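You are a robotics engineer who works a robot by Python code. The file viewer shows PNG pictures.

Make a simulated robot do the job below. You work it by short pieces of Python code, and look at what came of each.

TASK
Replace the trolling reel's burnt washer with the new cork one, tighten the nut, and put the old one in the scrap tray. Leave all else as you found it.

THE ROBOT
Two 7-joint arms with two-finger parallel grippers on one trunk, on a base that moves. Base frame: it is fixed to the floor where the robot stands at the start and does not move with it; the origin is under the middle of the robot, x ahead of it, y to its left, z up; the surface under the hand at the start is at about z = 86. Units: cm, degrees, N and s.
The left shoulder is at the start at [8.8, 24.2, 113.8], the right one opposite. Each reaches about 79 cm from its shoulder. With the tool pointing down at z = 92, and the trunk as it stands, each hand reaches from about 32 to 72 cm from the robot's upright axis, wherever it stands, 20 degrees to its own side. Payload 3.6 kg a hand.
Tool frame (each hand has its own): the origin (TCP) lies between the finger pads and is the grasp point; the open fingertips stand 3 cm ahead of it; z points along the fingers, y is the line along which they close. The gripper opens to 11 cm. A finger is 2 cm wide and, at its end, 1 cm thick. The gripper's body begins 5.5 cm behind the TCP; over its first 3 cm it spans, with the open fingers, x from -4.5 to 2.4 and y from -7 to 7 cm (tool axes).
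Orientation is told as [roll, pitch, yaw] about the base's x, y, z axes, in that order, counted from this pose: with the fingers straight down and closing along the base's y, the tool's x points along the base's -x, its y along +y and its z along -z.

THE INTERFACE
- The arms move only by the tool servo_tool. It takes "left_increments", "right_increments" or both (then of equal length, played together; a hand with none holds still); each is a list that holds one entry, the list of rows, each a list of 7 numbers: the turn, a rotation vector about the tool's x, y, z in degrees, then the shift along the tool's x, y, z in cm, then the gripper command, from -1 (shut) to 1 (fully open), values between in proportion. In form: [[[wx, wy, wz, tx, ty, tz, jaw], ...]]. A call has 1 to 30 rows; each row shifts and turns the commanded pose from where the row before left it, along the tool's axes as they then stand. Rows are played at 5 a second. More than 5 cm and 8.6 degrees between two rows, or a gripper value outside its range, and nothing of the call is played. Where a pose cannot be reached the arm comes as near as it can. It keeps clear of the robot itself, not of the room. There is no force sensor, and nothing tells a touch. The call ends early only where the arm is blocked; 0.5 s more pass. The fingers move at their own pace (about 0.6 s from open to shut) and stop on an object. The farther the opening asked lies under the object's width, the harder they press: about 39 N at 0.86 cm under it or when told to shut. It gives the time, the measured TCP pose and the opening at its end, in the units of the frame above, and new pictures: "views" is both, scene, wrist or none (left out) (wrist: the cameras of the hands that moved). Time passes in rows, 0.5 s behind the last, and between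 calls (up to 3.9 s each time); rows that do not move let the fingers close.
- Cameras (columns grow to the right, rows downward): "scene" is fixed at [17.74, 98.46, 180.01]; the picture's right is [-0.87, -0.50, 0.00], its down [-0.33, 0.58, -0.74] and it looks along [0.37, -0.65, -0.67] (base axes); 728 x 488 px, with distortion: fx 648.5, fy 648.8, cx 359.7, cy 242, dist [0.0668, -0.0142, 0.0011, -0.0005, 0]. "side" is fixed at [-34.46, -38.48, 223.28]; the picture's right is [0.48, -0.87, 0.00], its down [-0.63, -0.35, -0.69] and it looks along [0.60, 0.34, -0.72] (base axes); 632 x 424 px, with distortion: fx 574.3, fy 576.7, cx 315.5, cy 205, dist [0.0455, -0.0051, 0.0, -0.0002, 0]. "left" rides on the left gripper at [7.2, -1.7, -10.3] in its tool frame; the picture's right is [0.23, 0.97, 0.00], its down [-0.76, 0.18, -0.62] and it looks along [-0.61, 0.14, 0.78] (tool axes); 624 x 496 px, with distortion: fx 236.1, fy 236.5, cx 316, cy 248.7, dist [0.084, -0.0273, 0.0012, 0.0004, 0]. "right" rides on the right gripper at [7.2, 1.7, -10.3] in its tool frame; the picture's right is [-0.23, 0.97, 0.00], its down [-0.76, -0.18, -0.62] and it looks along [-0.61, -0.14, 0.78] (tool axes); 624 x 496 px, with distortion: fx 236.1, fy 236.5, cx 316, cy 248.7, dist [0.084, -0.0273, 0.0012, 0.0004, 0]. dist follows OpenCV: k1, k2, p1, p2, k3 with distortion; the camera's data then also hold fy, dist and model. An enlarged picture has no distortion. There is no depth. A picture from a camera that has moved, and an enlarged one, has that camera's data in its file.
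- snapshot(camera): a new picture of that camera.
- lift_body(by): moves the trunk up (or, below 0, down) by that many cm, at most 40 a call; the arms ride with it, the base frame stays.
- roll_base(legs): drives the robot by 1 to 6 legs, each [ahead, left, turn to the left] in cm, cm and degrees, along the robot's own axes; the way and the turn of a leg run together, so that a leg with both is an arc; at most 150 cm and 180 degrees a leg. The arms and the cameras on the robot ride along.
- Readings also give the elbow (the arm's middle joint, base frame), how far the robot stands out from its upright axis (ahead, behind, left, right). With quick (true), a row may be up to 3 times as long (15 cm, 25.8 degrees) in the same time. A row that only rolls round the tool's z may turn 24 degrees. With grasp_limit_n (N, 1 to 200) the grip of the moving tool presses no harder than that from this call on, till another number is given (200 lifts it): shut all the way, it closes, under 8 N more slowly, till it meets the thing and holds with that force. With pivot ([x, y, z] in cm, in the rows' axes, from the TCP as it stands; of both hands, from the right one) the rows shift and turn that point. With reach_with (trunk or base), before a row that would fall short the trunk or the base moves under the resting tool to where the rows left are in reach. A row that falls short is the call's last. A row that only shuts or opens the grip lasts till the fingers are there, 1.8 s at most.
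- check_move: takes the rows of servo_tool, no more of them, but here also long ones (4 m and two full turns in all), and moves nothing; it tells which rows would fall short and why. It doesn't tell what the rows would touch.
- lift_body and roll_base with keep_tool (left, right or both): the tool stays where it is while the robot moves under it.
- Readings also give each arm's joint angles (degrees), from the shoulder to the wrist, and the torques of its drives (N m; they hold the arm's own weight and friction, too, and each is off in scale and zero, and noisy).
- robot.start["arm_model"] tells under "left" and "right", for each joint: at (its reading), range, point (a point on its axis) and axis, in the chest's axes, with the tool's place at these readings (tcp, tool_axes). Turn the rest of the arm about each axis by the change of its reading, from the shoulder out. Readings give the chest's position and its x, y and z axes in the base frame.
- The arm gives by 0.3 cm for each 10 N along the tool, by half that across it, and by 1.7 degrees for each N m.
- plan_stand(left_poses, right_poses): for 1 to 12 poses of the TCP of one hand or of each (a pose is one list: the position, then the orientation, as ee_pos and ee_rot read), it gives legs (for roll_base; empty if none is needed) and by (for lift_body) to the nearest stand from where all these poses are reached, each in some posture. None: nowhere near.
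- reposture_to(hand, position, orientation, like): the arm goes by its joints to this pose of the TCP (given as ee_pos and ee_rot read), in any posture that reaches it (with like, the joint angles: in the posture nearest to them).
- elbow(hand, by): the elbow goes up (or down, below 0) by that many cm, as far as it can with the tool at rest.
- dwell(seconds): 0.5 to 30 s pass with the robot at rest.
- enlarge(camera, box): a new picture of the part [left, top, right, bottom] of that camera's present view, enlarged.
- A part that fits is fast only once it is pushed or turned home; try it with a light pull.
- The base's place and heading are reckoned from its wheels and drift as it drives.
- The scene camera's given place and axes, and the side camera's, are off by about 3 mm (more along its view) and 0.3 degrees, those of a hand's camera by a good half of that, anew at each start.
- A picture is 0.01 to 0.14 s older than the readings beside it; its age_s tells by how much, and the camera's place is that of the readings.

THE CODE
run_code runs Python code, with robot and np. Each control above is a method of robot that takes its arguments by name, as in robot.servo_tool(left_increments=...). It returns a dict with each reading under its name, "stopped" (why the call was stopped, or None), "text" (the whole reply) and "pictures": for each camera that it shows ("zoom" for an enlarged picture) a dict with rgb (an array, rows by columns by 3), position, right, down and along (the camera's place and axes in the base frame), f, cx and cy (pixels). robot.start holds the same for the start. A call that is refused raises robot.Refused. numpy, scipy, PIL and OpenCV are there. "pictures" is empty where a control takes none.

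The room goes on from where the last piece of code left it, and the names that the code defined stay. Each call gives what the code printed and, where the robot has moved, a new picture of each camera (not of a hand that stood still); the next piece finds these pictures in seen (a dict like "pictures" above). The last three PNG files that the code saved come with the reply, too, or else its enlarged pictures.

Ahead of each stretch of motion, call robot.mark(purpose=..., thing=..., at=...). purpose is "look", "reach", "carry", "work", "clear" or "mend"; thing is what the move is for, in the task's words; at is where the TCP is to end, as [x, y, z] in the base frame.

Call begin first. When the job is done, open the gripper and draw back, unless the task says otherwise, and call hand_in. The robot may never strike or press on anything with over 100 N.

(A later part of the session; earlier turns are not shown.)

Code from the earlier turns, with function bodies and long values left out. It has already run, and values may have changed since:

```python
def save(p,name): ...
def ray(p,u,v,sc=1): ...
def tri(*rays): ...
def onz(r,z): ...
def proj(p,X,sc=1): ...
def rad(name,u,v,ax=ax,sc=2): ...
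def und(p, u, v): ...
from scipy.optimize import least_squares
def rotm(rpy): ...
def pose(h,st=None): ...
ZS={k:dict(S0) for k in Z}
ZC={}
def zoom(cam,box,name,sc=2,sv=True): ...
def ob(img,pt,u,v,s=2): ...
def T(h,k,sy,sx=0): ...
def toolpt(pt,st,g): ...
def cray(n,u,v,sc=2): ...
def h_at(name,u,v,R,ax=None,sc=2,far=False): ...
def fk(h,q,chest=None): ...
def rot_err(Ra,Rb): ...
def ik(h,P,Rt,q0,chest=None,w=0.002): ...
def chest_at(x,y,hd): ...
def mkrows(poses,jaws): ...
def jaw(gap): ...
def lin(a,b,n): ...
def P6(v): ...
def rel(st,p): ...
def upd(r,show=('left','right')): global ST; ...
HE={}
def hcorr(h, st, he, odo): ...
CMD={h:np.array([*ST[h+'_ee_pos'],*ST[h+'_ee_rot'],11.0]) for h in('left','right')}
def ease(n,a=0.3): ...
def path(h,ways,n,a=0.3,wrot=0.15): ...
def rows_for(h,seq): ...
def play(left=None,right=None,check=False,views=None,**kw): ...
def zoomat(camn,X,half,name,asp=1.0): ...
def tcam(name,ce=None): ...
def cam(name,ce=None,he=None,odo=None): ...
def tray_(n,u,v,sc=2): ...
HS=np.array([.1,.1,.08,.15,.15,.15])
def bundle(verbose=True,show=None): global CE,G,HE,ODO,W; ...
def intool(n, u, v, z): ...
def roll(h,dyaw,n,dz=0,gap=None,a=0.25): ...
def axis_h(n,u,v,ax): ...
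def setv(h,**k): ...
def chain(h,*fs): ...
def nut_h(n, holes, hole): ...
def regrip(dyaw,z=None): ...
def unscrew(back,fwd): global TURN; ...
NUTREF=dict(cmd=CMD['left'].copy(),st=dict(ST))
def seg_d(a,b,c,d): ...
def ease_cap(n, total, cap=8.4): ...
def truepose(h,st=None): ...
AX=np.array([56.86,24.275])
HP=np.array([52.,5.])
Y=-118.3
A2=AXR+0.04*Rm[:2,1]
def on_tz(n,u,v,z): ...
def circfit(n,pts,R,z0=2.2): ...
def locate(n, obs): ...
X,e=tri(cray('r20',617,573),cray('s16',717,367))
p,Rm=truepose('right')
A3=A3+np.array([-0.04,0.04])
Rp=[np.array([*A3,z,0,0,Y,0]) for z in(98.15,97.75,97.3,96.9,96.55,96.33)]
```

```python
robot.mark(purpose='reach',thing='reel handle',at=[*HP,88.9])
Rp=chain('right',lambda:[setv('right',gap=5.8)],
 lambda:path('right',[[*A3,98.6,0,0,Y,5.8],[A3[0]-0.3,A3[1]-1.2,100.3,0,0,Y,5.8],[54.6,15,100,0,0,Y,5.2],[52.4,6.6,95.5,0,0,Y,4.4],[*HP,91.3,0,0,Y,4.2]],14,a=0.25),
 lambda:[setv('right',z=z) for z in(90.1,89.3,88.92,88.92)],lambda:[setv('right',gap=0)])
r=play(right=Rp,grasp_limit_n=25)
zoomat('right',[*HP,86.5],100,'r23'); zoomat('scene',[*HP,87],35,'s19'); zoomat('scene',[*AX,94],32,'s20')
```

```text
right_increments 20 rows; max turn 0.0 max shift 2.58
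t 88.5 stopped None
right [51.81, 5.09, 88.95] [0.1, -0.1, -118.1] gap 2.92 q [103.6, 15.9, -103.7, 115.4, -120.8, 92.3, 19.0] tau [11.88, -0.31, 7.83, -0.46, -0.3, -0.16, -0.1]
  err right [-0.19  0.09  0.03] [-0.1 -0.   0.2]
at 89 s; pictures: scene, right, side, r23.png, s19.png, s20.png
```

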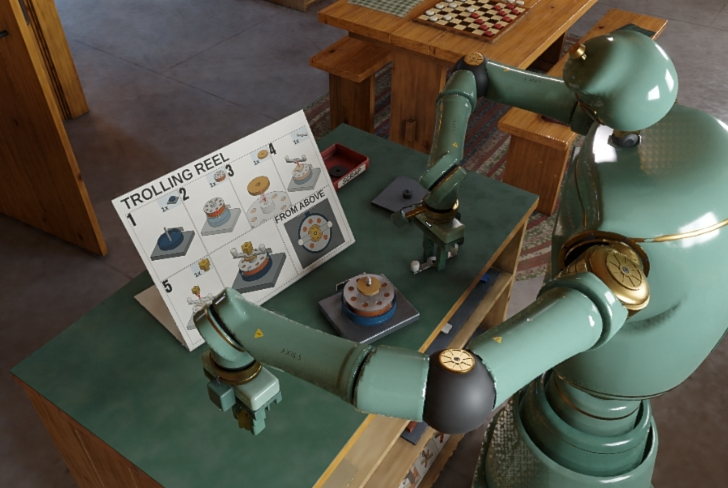

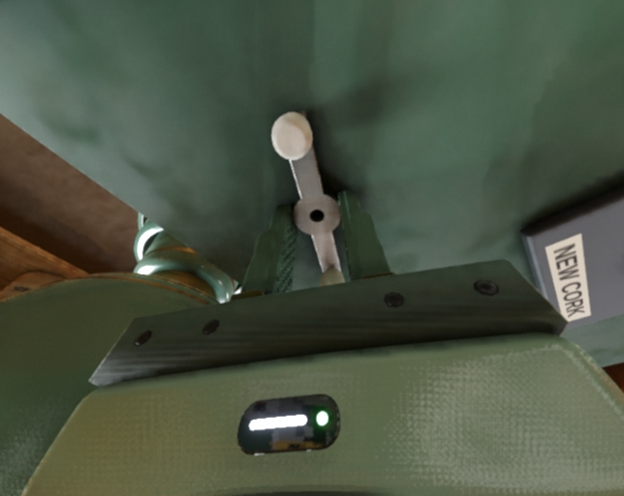

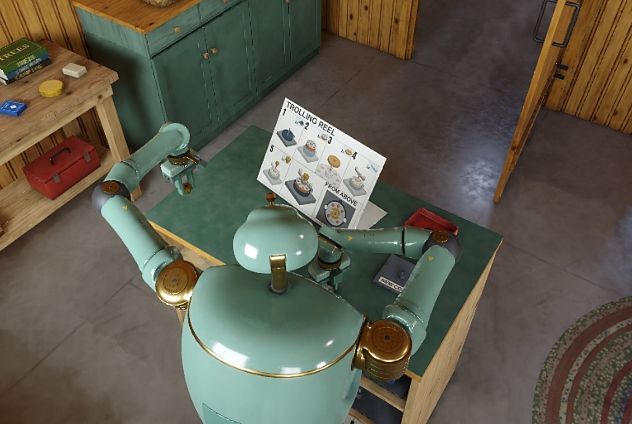

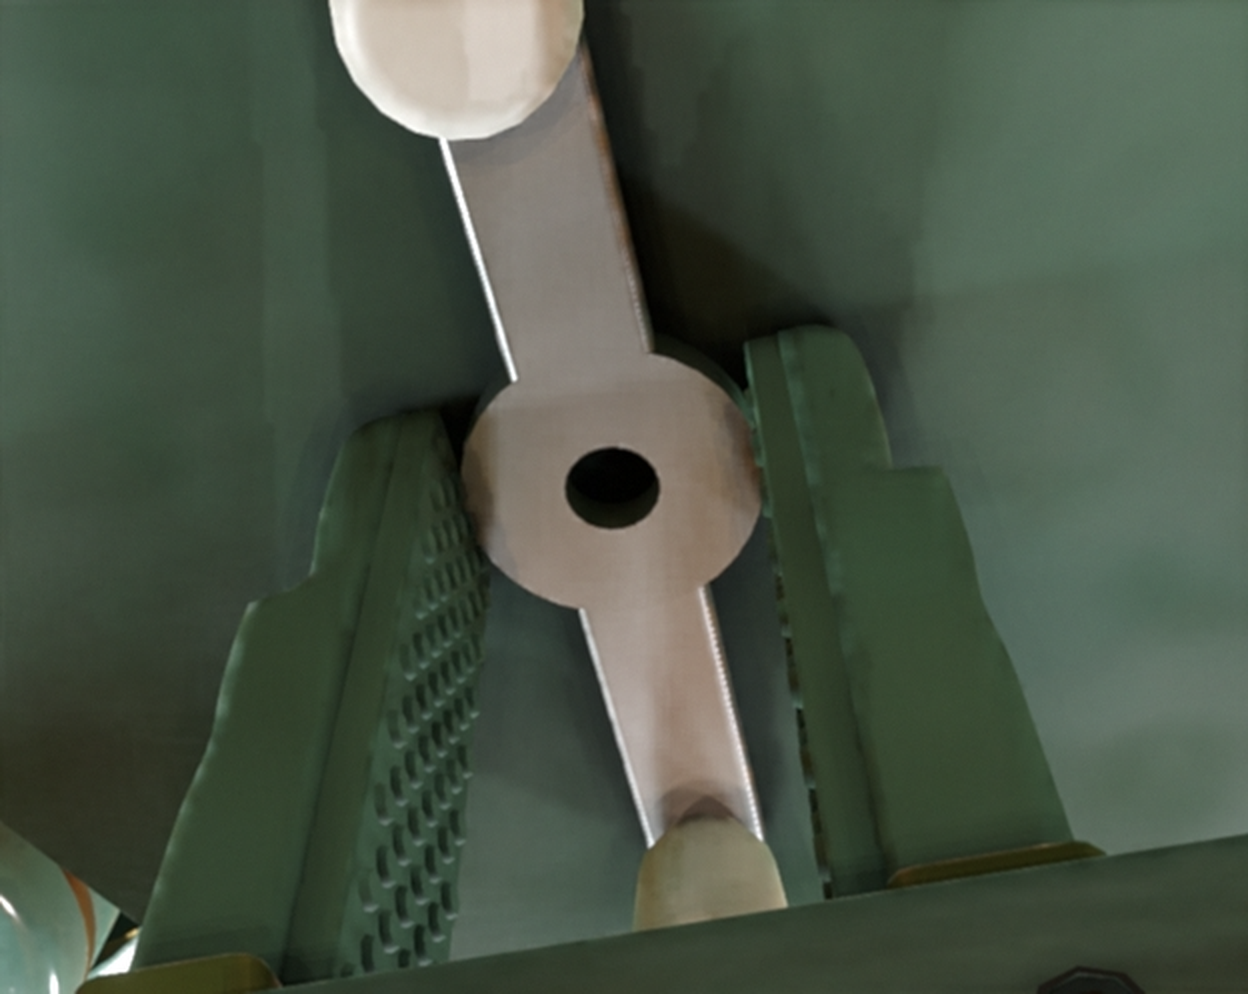

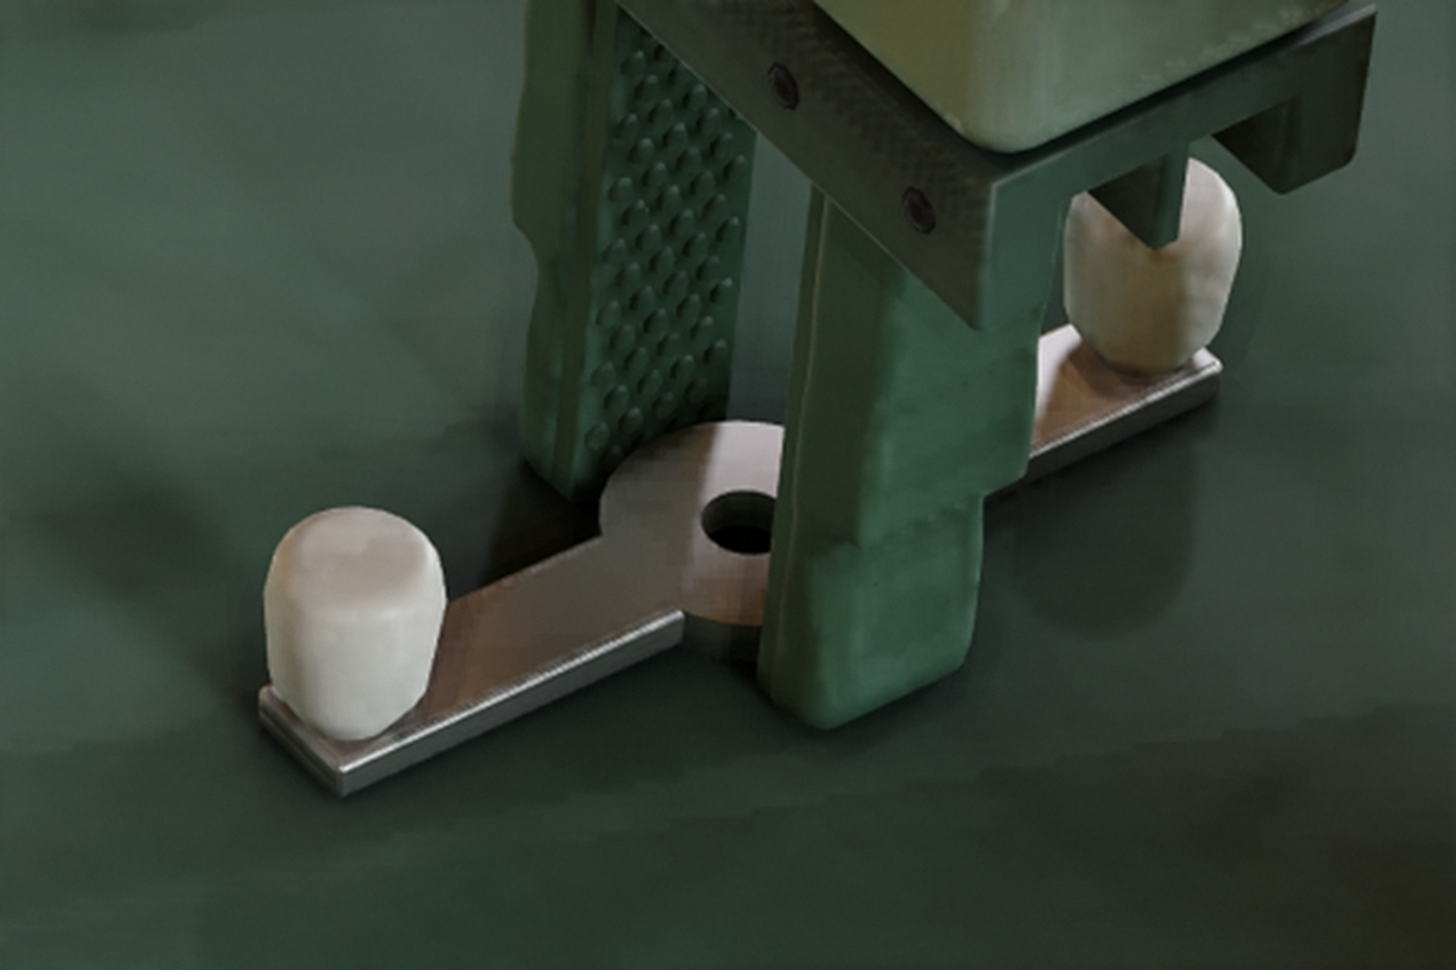

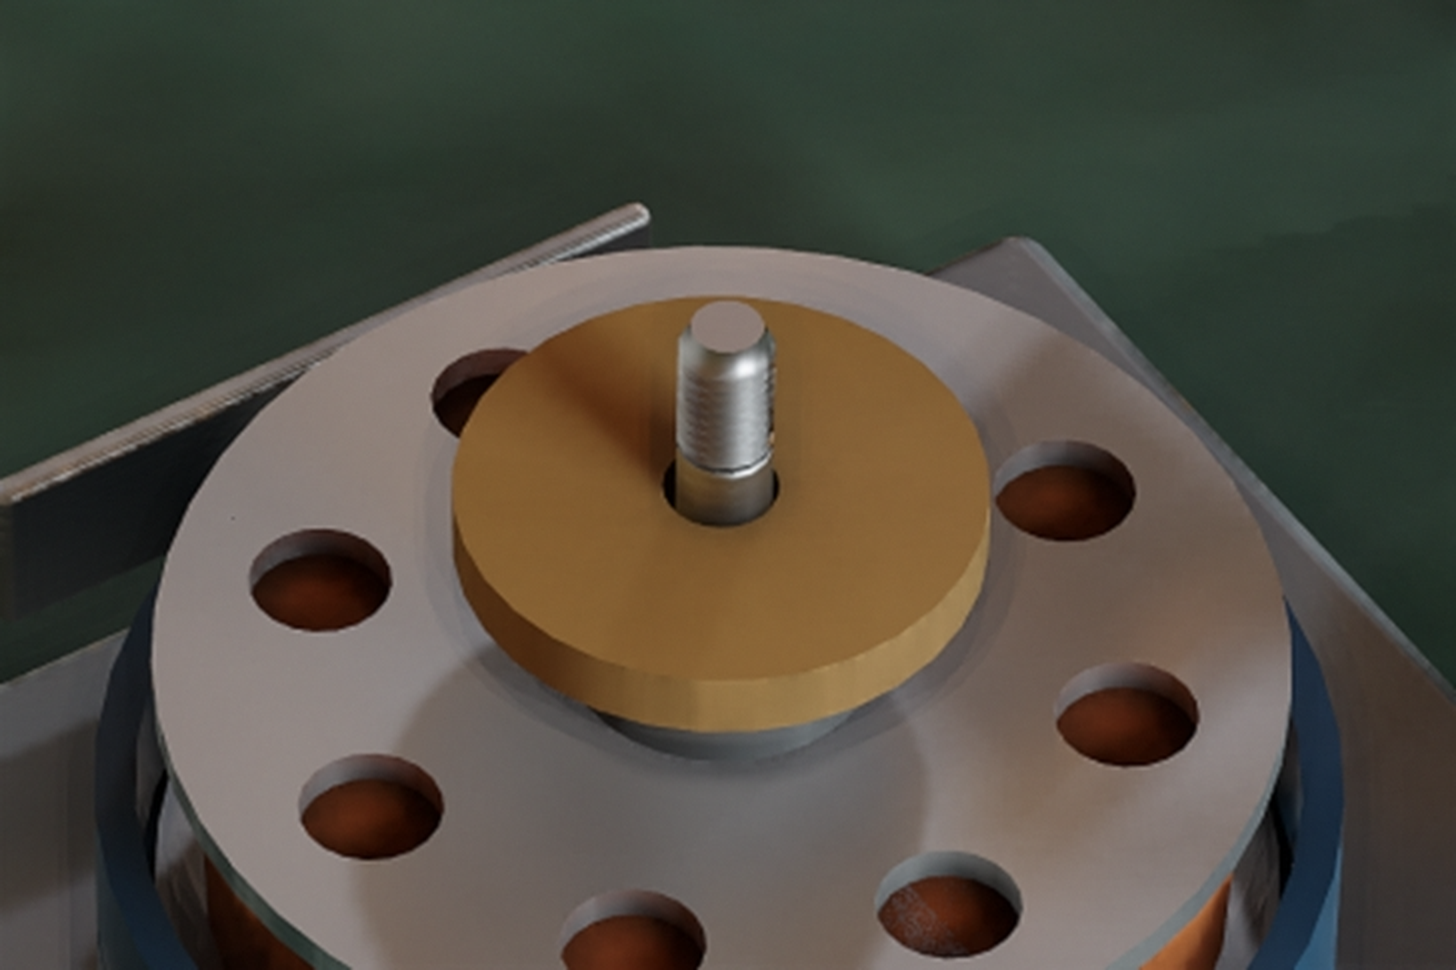

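```python
print(on_tz('r23',612,487,2.57).round(3))
A4=A3+np.array([0.04,0.08])
robot.mark(purpose='carry',thing='reel handle onto the spindle',at=[*A4,97.15])
up=[setv('right',z=z) for z in(89.3,90.2)]
Rp=chain('right',lambda:up,lambda:path('right',[[52.1,5.5,94,0,0,Y,0],[53.6,11,100,0,0,Y,0],[A4[0]-0.5,A4[1]-2.2,101,0,0,Y,0],[*A4,100,0,0,Y,0]],13,a=0.3),lambda:[setv('right',z=99.35)])
r=play(right=Rp)
zoomat('right',[*AX,94.8],110,'r24'); zoomat('scene',[*AX,95.8],36,'s21')
```

```text
[-0.052 -0.005  2.57 ]
right_increments 16 rows; max turn 0.0 max shift 2.88
t 92.1 stopped None
right [56.9, 24.4, 99.37] [0.1, -0.1, -118.1] gap 2.91 q [113.9, -19.6, -98.4, 59.3, -105.3, 103.4, -8.1] tau [13.32, 2.32, 7.39, -1.63, -0.19, -0.15, -0.05]
  err right [-0.01  0.09  0.02] [-0.1 -0.   0.2]
at 92 s; pictures: scene, right, side, r24.png, s21.png
```

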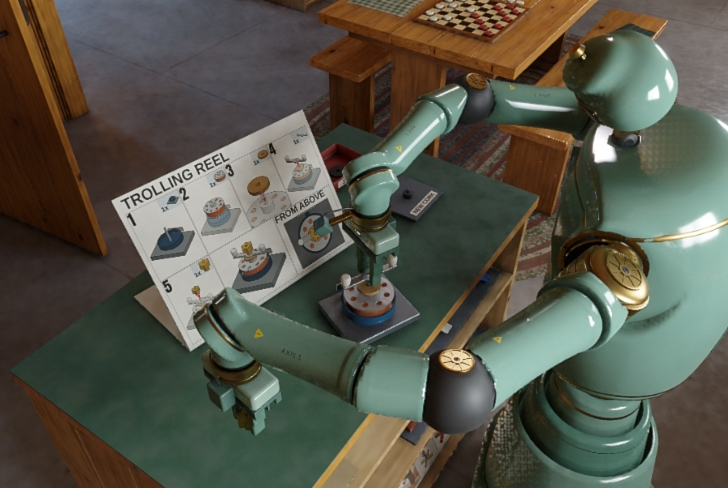

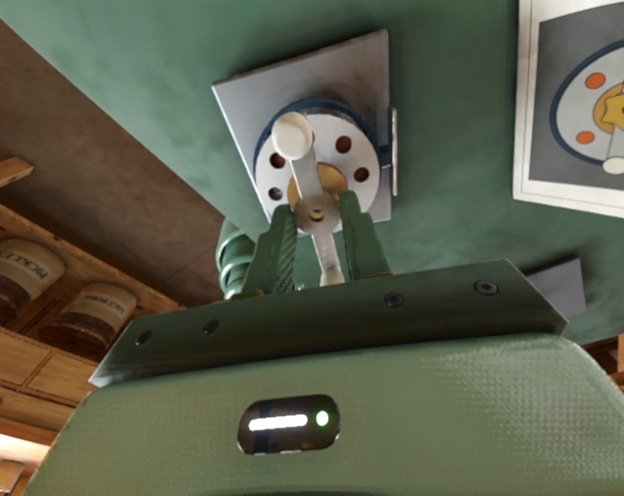

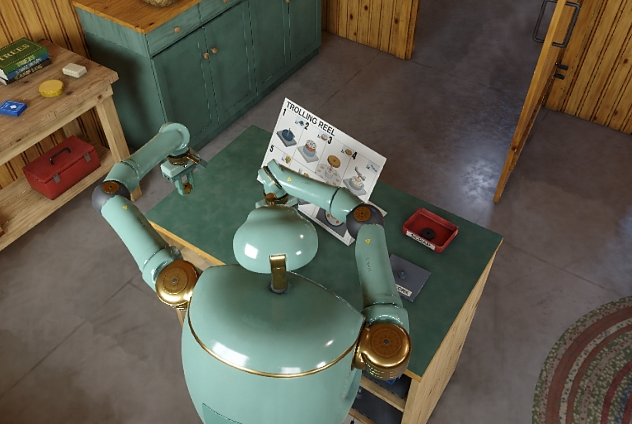

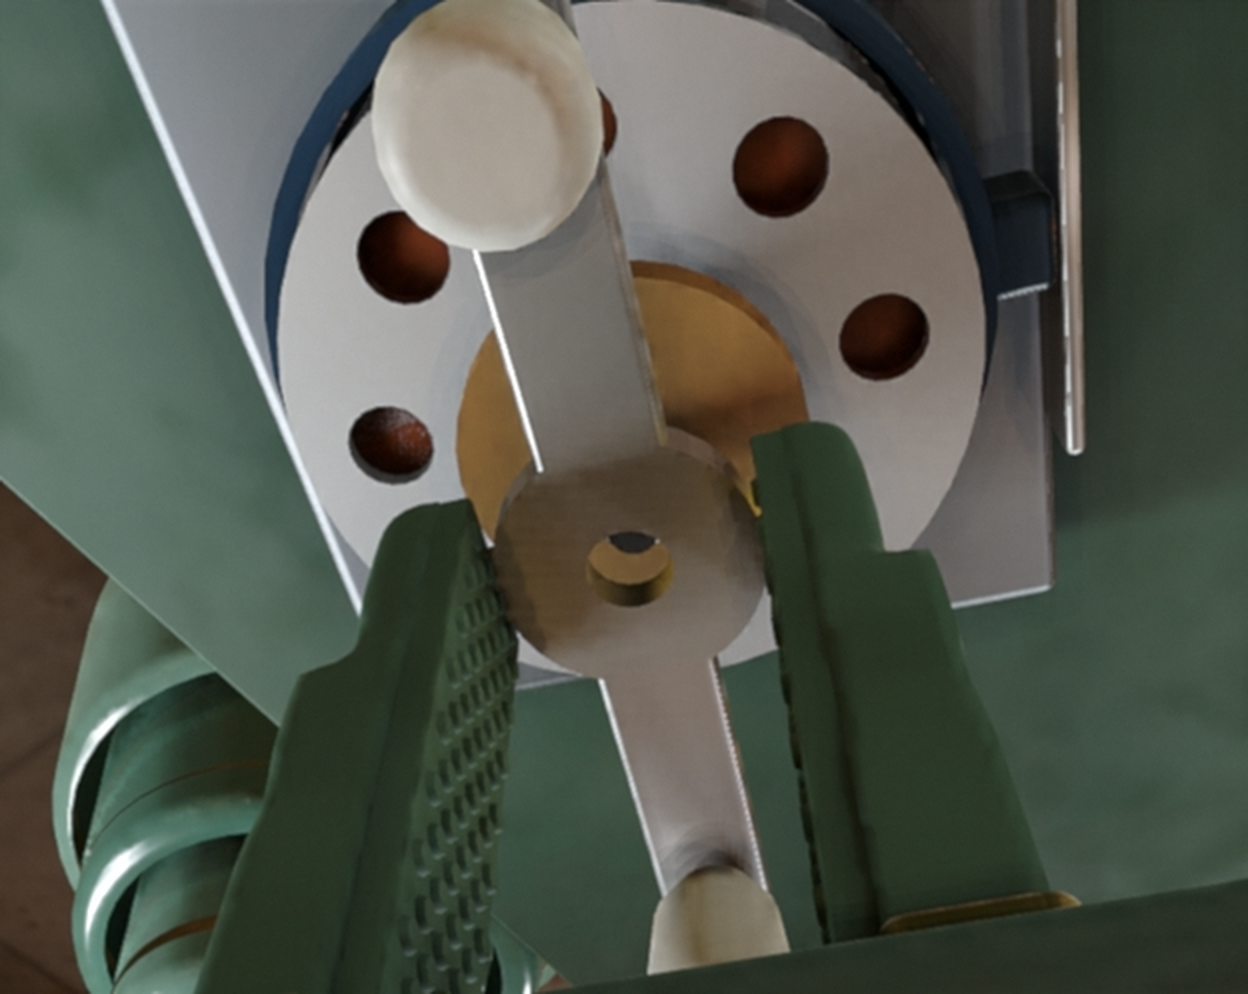

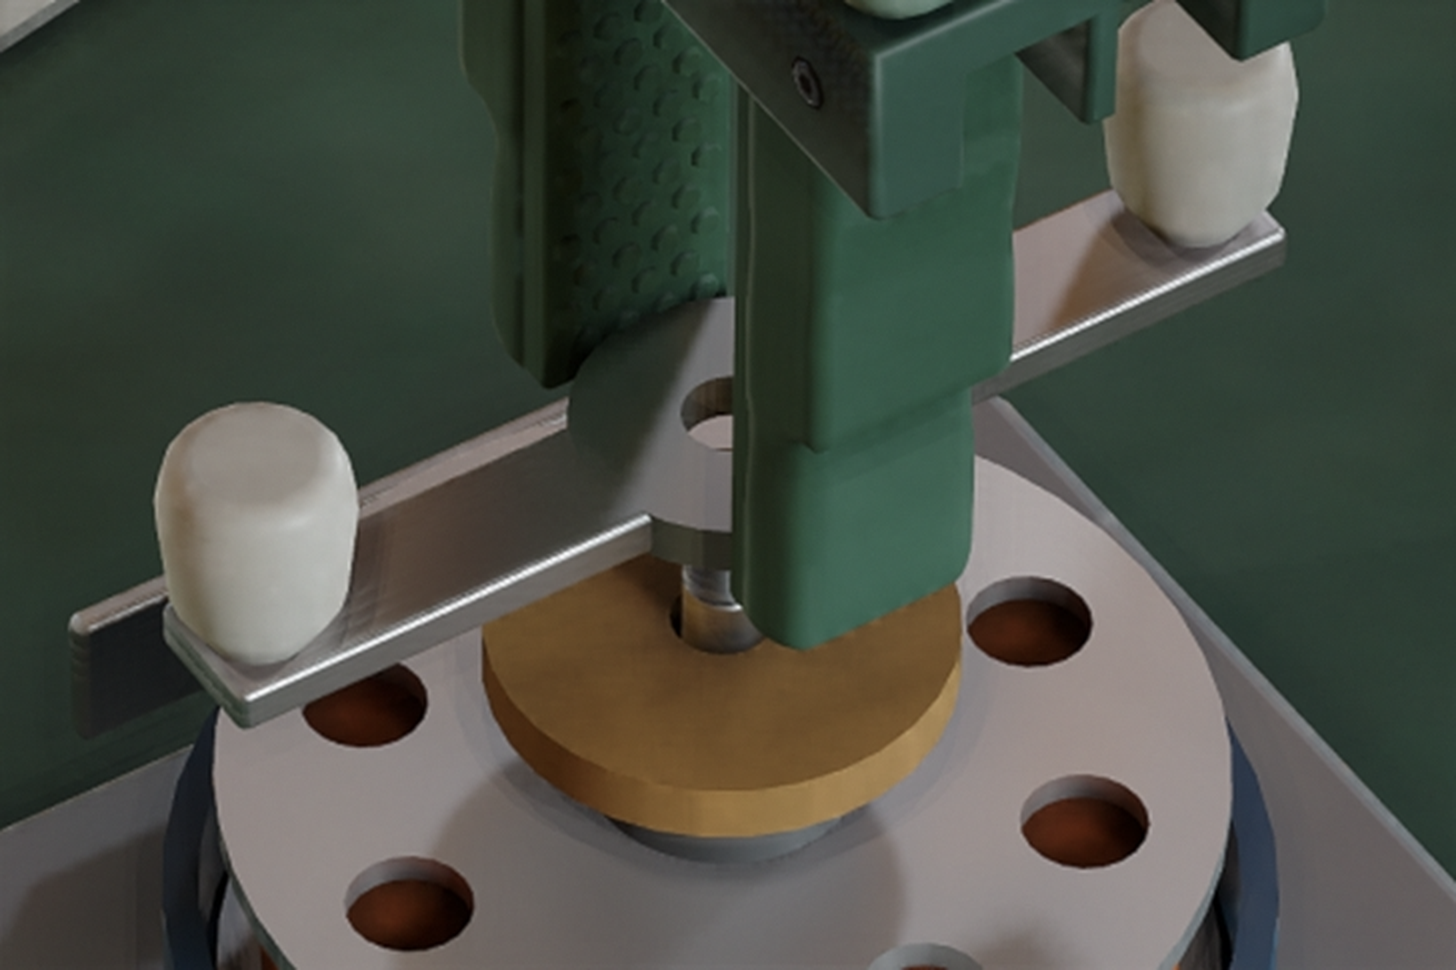

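```python
locate('r24',dict(h1=(391,444),h3=(404,257),h9=(781,166),h8=(884,336)))
X,e=tri(cray('r24',630,568),cray('s21',731,413)); d=W['sp']-X; print('hole',X,e,'delta',d.round(2))
if np.hypot(*d[:2])<0.15:
    A4=A4+d[:2]
    Rp=[np.array([*A4,z,0,0,Y,0]) for z in(99.25,99.05,98.8,98.5,98.1,97.7,97.35,97.12)]
    r=play(right=Rp)
    zoomat('right',[*AX,94.5],110,'r25'); zoomat('scene',[*AX,95],36,'s22')
```

```text
hand corr [-0.06 -0.05 -0.02 -0.02  0.02  0.02] max res px 0.8
hole [56.83 24.31 96.79] [0.013, 0.013] delta [ 0.04 -0.03 -0.85]
right_increments 8 rows; max turn 0.0 max shift 0.4
t 94.1 stopped None
right [56.96, 24.33, 97.17] [0.0, -0.1, -118.1] gap 2.92 q [111.4, -19.4, -99.5, 60.0, -106.2, 101.2, -6.7] tau [13.25, 2.6, 6.55, -1.58, -0.46, -0.13, -0.01]
  err right [0.01 0.05 0.05] [-0.1  0.   0.2]
at 94 s; pictures: scene, right, side, r25.png, s22.png
```

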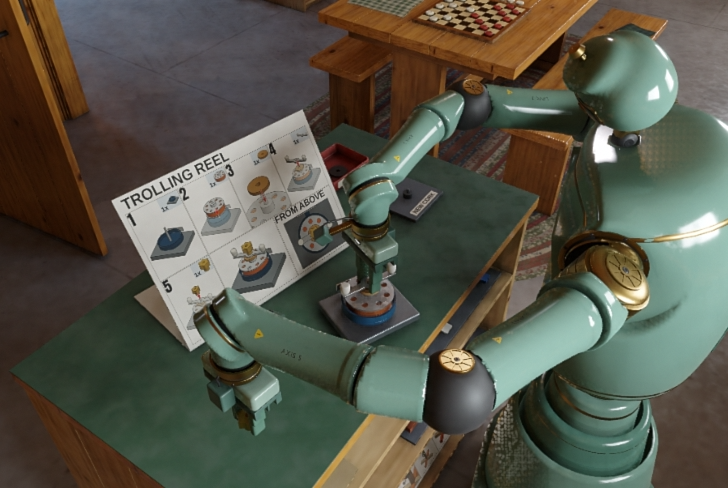

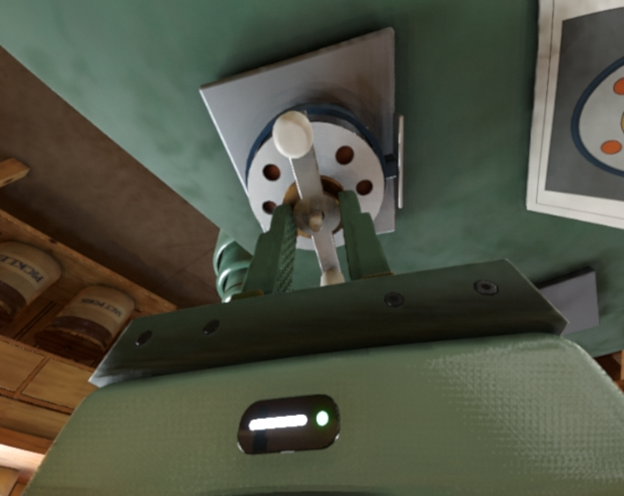

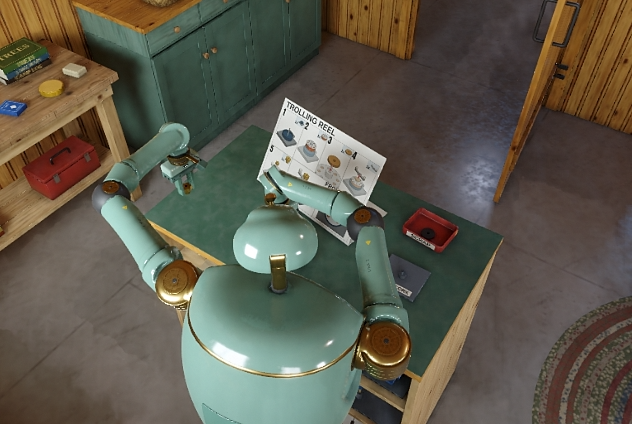

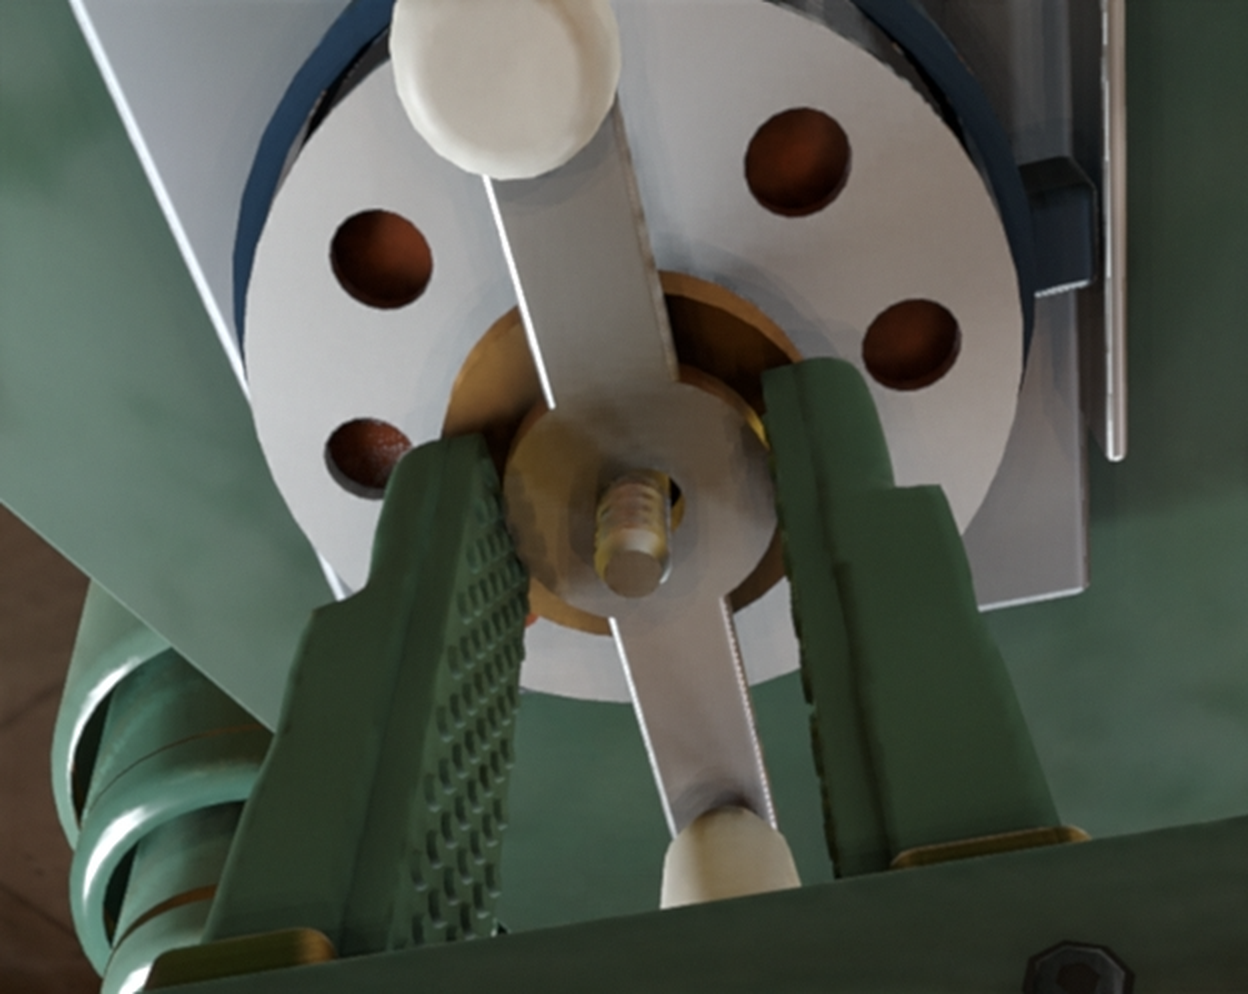

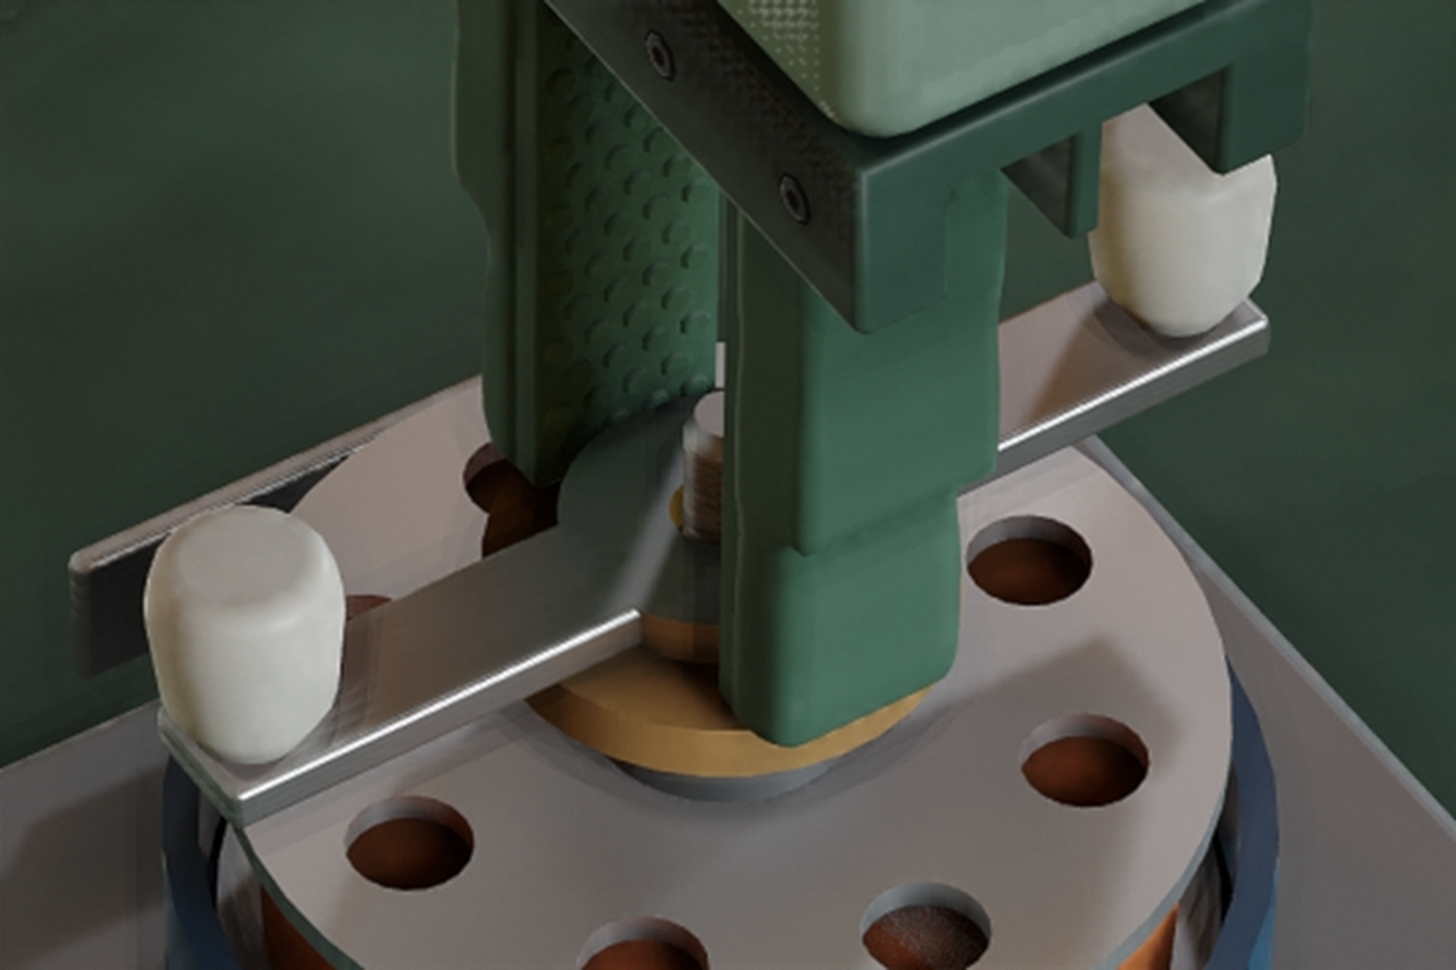

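```python
nc=NUTREF['cmd']; print(nc)
Rp=chain('right',lambda:[setv('right',gap=4.4)],lambda:[setv('right',z=z) for z in(97.8,99.2,100.8)],
 lambda:path('right',[[A4[0]-0.6,A4[1]-2.5,103,0,0,Y+10,4.6],[50.5,3,110.2,0,0,8.8,4.6]],21,a=0.2))
# keep the turn even
ys=Y+(8.8-Y)*ease(21,ease_cap(21,127.1))
for v,y in zip(Rp[4:],ys): v[5]=y
Lp=[CMD['left'].copy()]*11+chain('left',lambda:path('left',[[57.5,40,102.5,0,0,77.2,0],[nc[0],nc[1]+2.5,102.4,0,0,77.2,0],[nc[0],nc[1],101.2,0,0,77.2,0]],16),lambda:[setv('left',z=100.55),setv('left',z=100.25)])
print([ (round(l[1]),round(r_[1])) for l,r_ in zip(Lp,Rp)])
robot.mark(purpose='carry',thing='nut back onto the spindle',at=[nc[0],nc[1],99.0])
r=play(Lp,Rp)
zoom('left',[215,100,405,255],'l10'); zoomat('scene',[*AX,95.8],32,'s23'); zoomat('right',[*AX,96],70,'r26')
```

```text
[56.8380338  24.37814596 99.42625     0.          0.         77.2
  0.        ]
[(59, 24), (59, 24), (59, 24), (59, 24), (59, 24), (59, 23), (59, 22), (59, 21), (59, 20), (59, 19), (59, 18), (58, 16), (57, 15), (55, 14), (53, 13), (50, 12), (47, 10), (45, 9), (42, 8), (39, 7), (36, 6), (33, 5), (30, 4), (28, 3), (26, 3)]
left_increments 29 rows; max turn 0.0 max shift 2.88
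right_increments 29 rows; max turn 8.1 max shift 1.6
t 100.5 stopped None
left [56.84, 24.3, 100.11] [0.1, 0.1, 77.1] gap 2.88 q [132.3, 37.5, -117.9, 113.2, 135.9, -88.1, 160.9] tau [13.19, -1.67, 6.89, -2.26, -0.11, 0.07, 0.03]
right [50.53, 2.96, 110.13] [-0.2, 0.3, 8.8] gap 4.62 q [131.4, 20.8, -90.9, 114.3, -93.4, 106.2, -121.1] tau [10.37, 0.91, 7.61, -3.05, -0.02, -0.06, -0.04]
  err left [ 0.   -0.08 -0.14] [-0.1  0.1 -0.1]
  err right [ 0.03 -0.04 -0.07] [-0.2  0.3  0. ]
at 101 s; pictures: scene, right, left, side, l10.png, s23.png, r26.png
```

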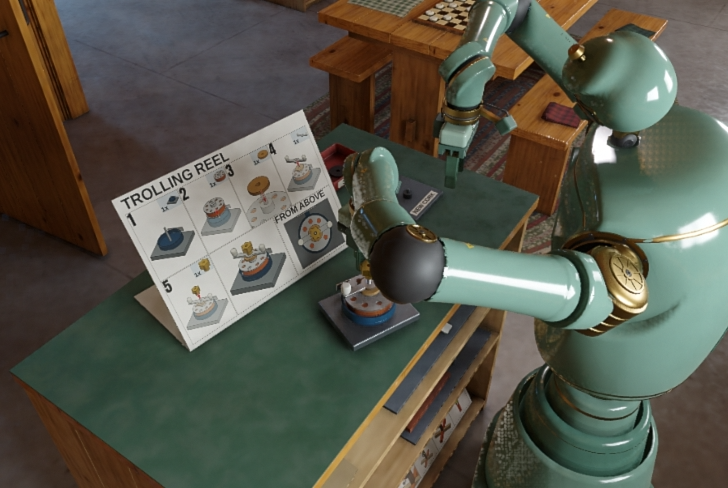

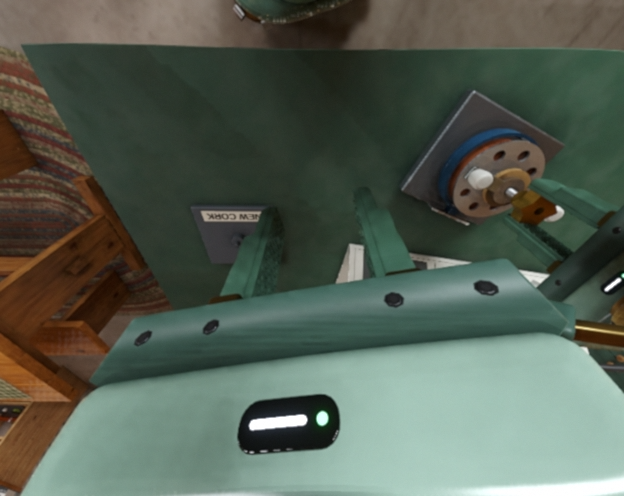

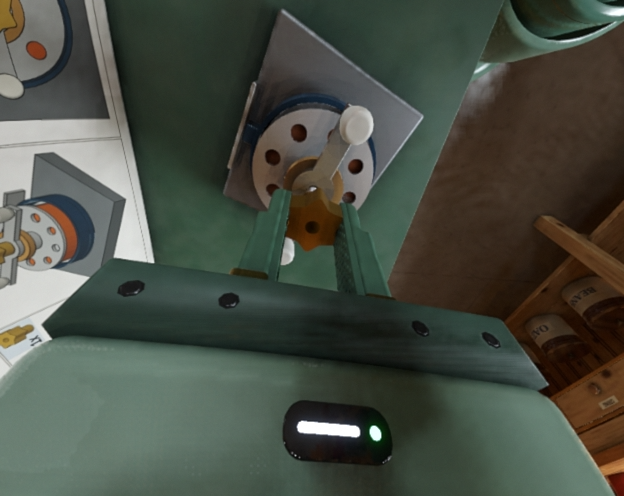

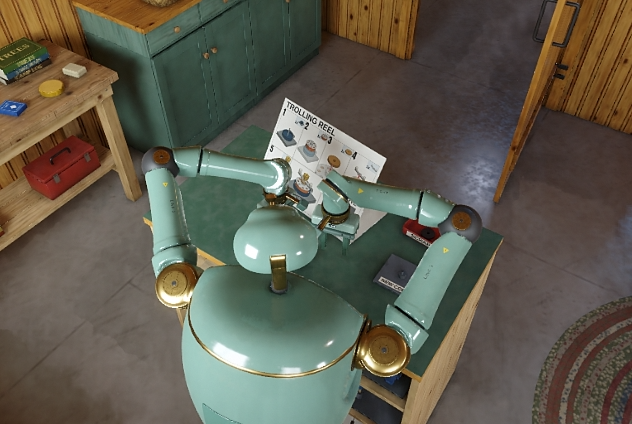

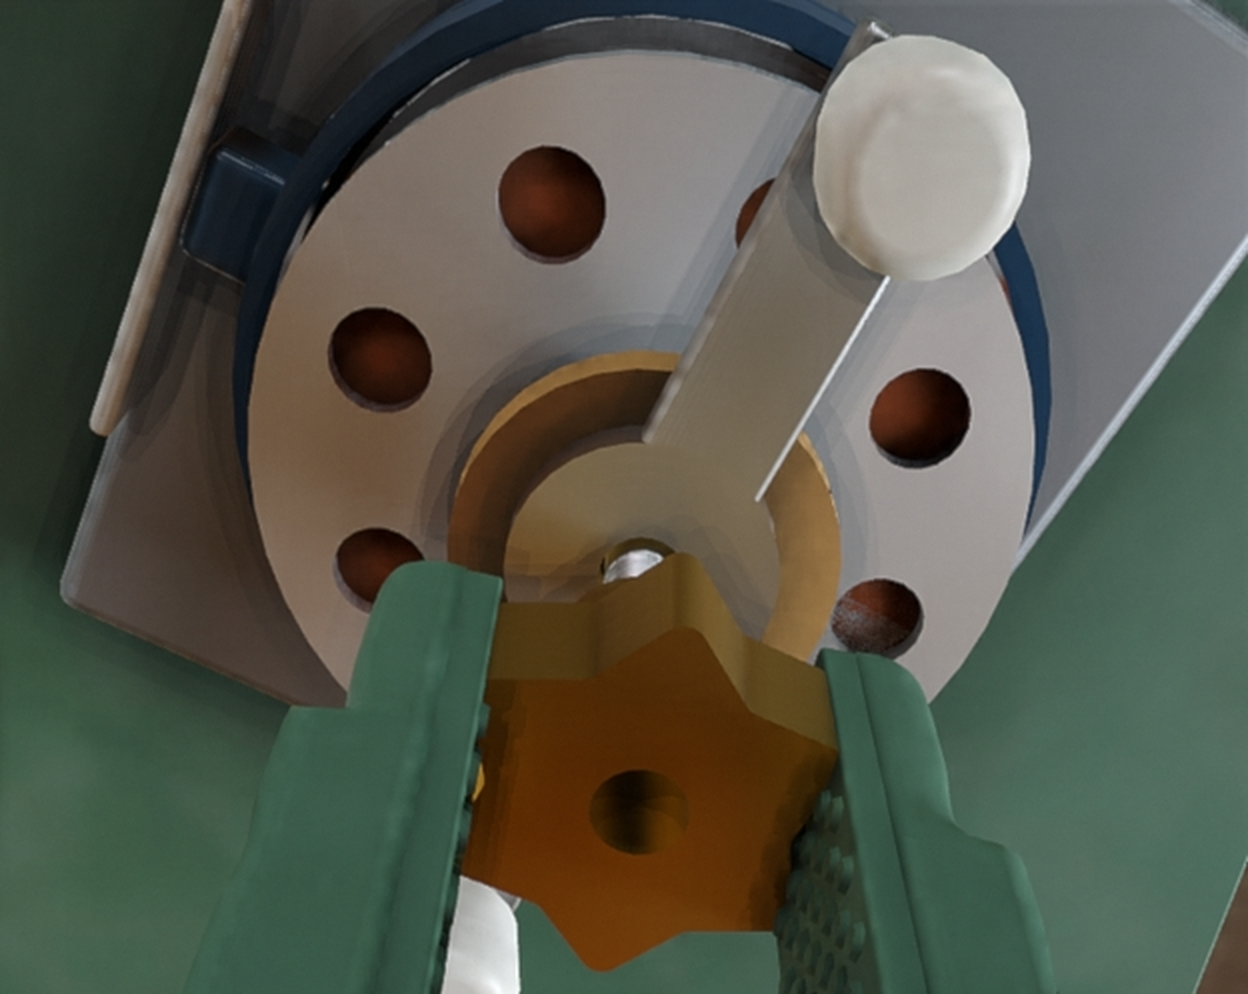

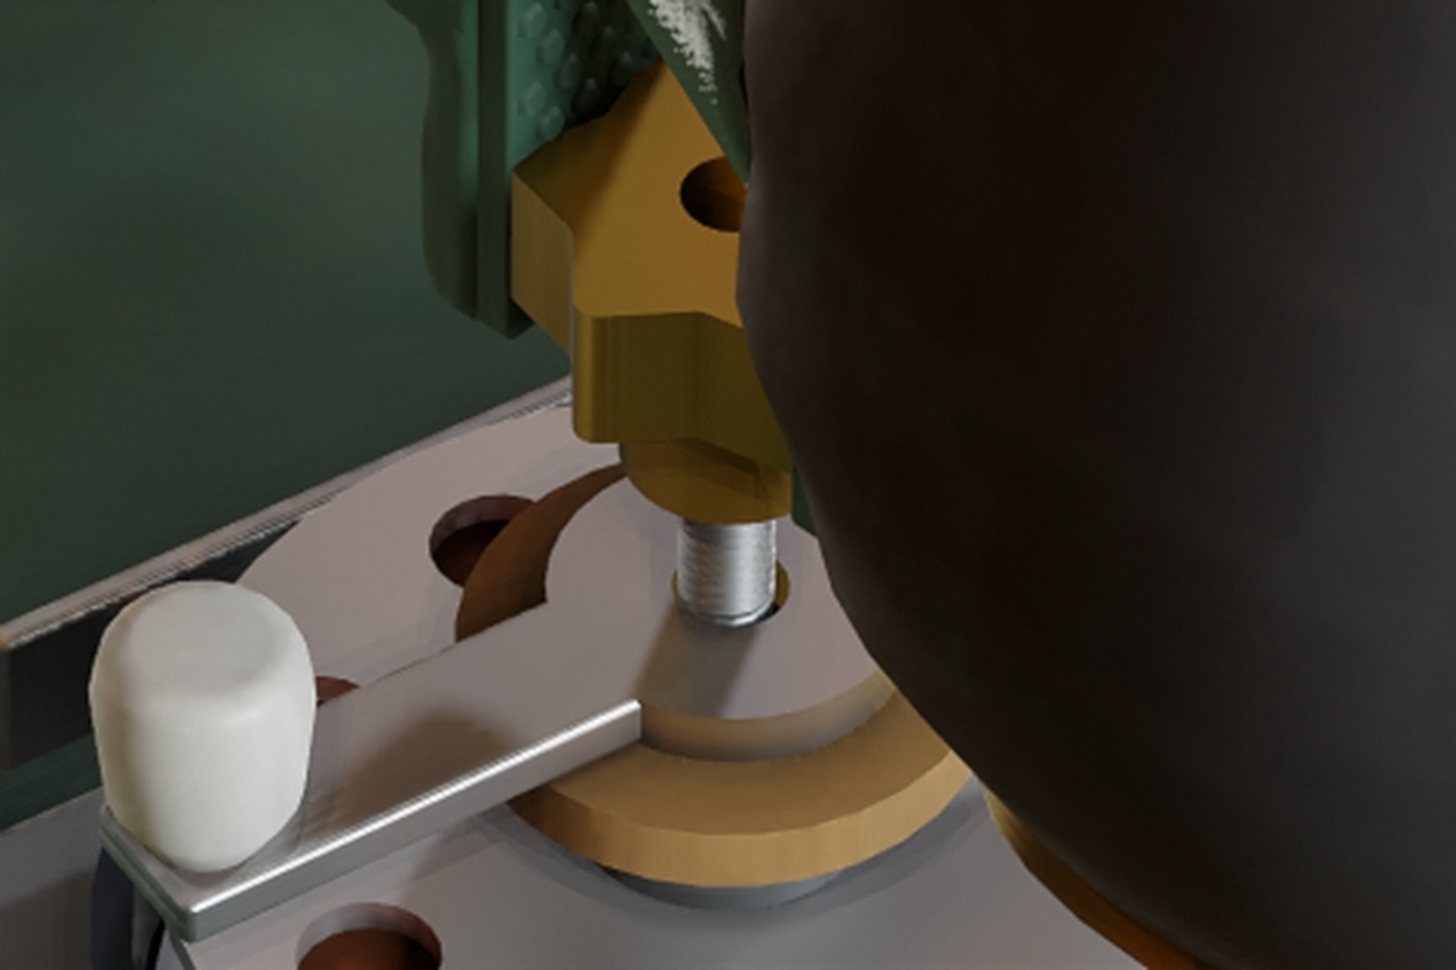

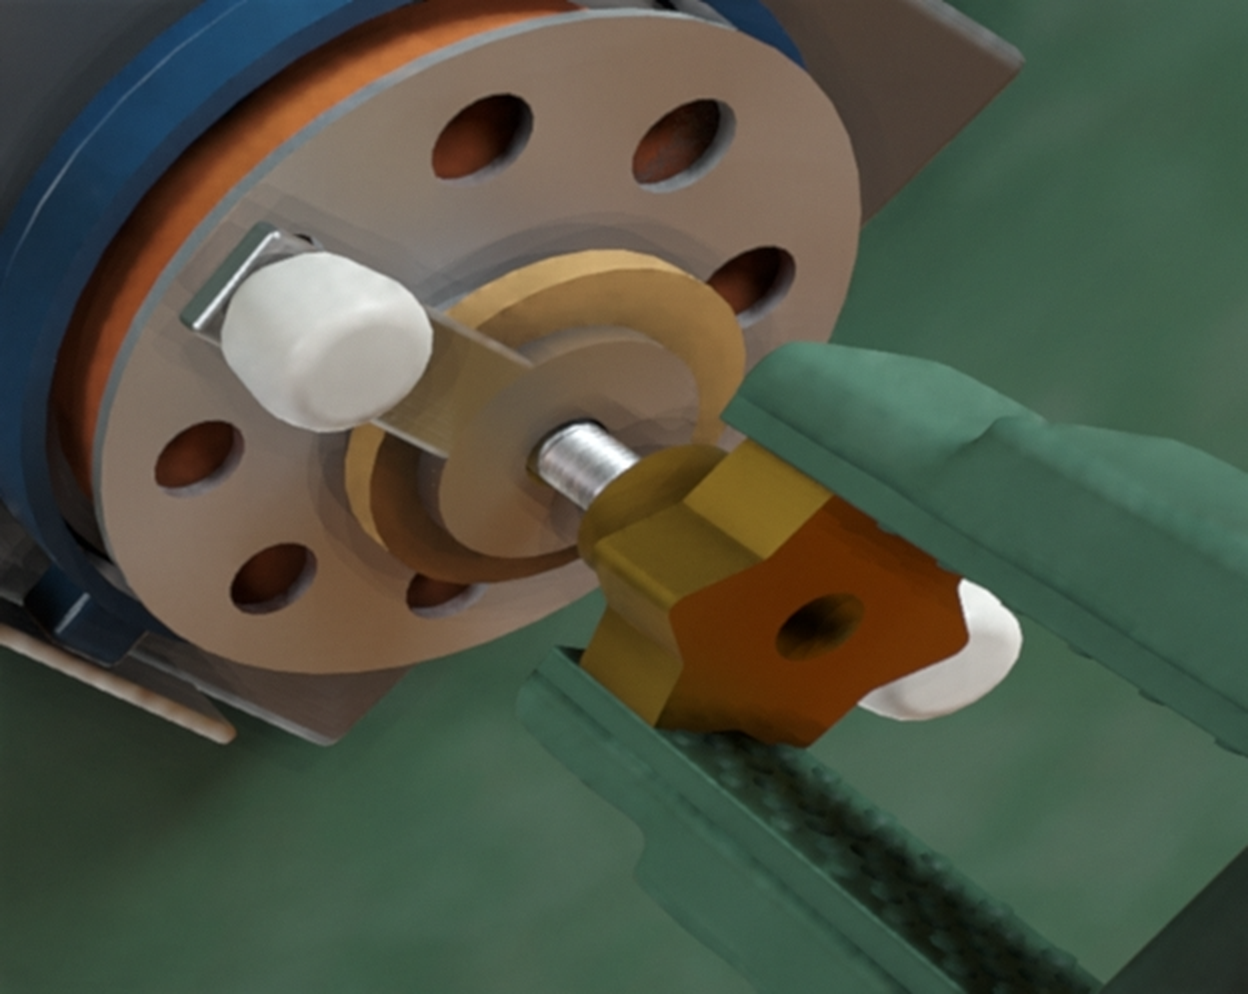

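```python
locate('l10',dict(h2=(920,417),h7=(552,204),h8=(380,359),h1=(877,617)))
locate('r26',dict(h2=(482,137),h1=(684,145),h7=(199,458),h8=(274,577)))
X,e=tri(cray('l10',639,812),cray('r26',820,626),cray('s23',734,194)); print('nut top',X,e,'axis',W['nut0'].round(2),W['sp'].round(2))
print(tri(cray('l9',639,812),cray('s5',737,205)))
p,Rm=truepose('left'); print('tcp',p.round(2),'nut in tool',(Rm.T@(X-p)).round(2))
```

```text
hand corr [ 0.02  0.05  0.08  0.03  0.02 -0.04] max res px 2.0
hand corr [ 0.03  0.06  0.02  0.07 -0.01 -0.03] max res px 2.0
nut top [56.86 24.33 99.11] [0.009, 0.008, 0.009] axis [56.88 24.3  97.41] [56.87 24.28 95.94]
(array([56.81, 24.34, 98.27]), [0.006, 0.006])
tcp [ 56.86  24.35 100.19] nut in tool [ 0.02 -0.01  1.08]
at 101 s; pictures: none, as the robot has not moved
```

```python
AL=nc[:2]+np.array([0.03,-0.04])
Lp=[np.array([*AL,z,0,0,77.2,0]) for z in(100.15,99.95,99.7,99.4,99.1,98.85)]
r=play(Lp)
zoom('left',[215,100,405,255],'l11'); zoomat('right',[*AX,96],70,'r27')
```

```text
left_increments 6 rows; max turn 0.0 max shift 0.3
t 101.9 stopped None
left [56.97, 24.26, 99.0] [0.1, 0.1, 77.0] gap 2.88 q [130.8, 37.4, -118.3, 113.5, 133.7, -86.7, 161.1] tau [11.0, -2.15, 5.8, -1.11, 0.42, 0.06, -0.04]
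  err left [ 0.1  -0.08  0.15] [-0.1  0.1 -0.2]
at 102 s; pictures: scene, left, side, l11.png, r27.png
```

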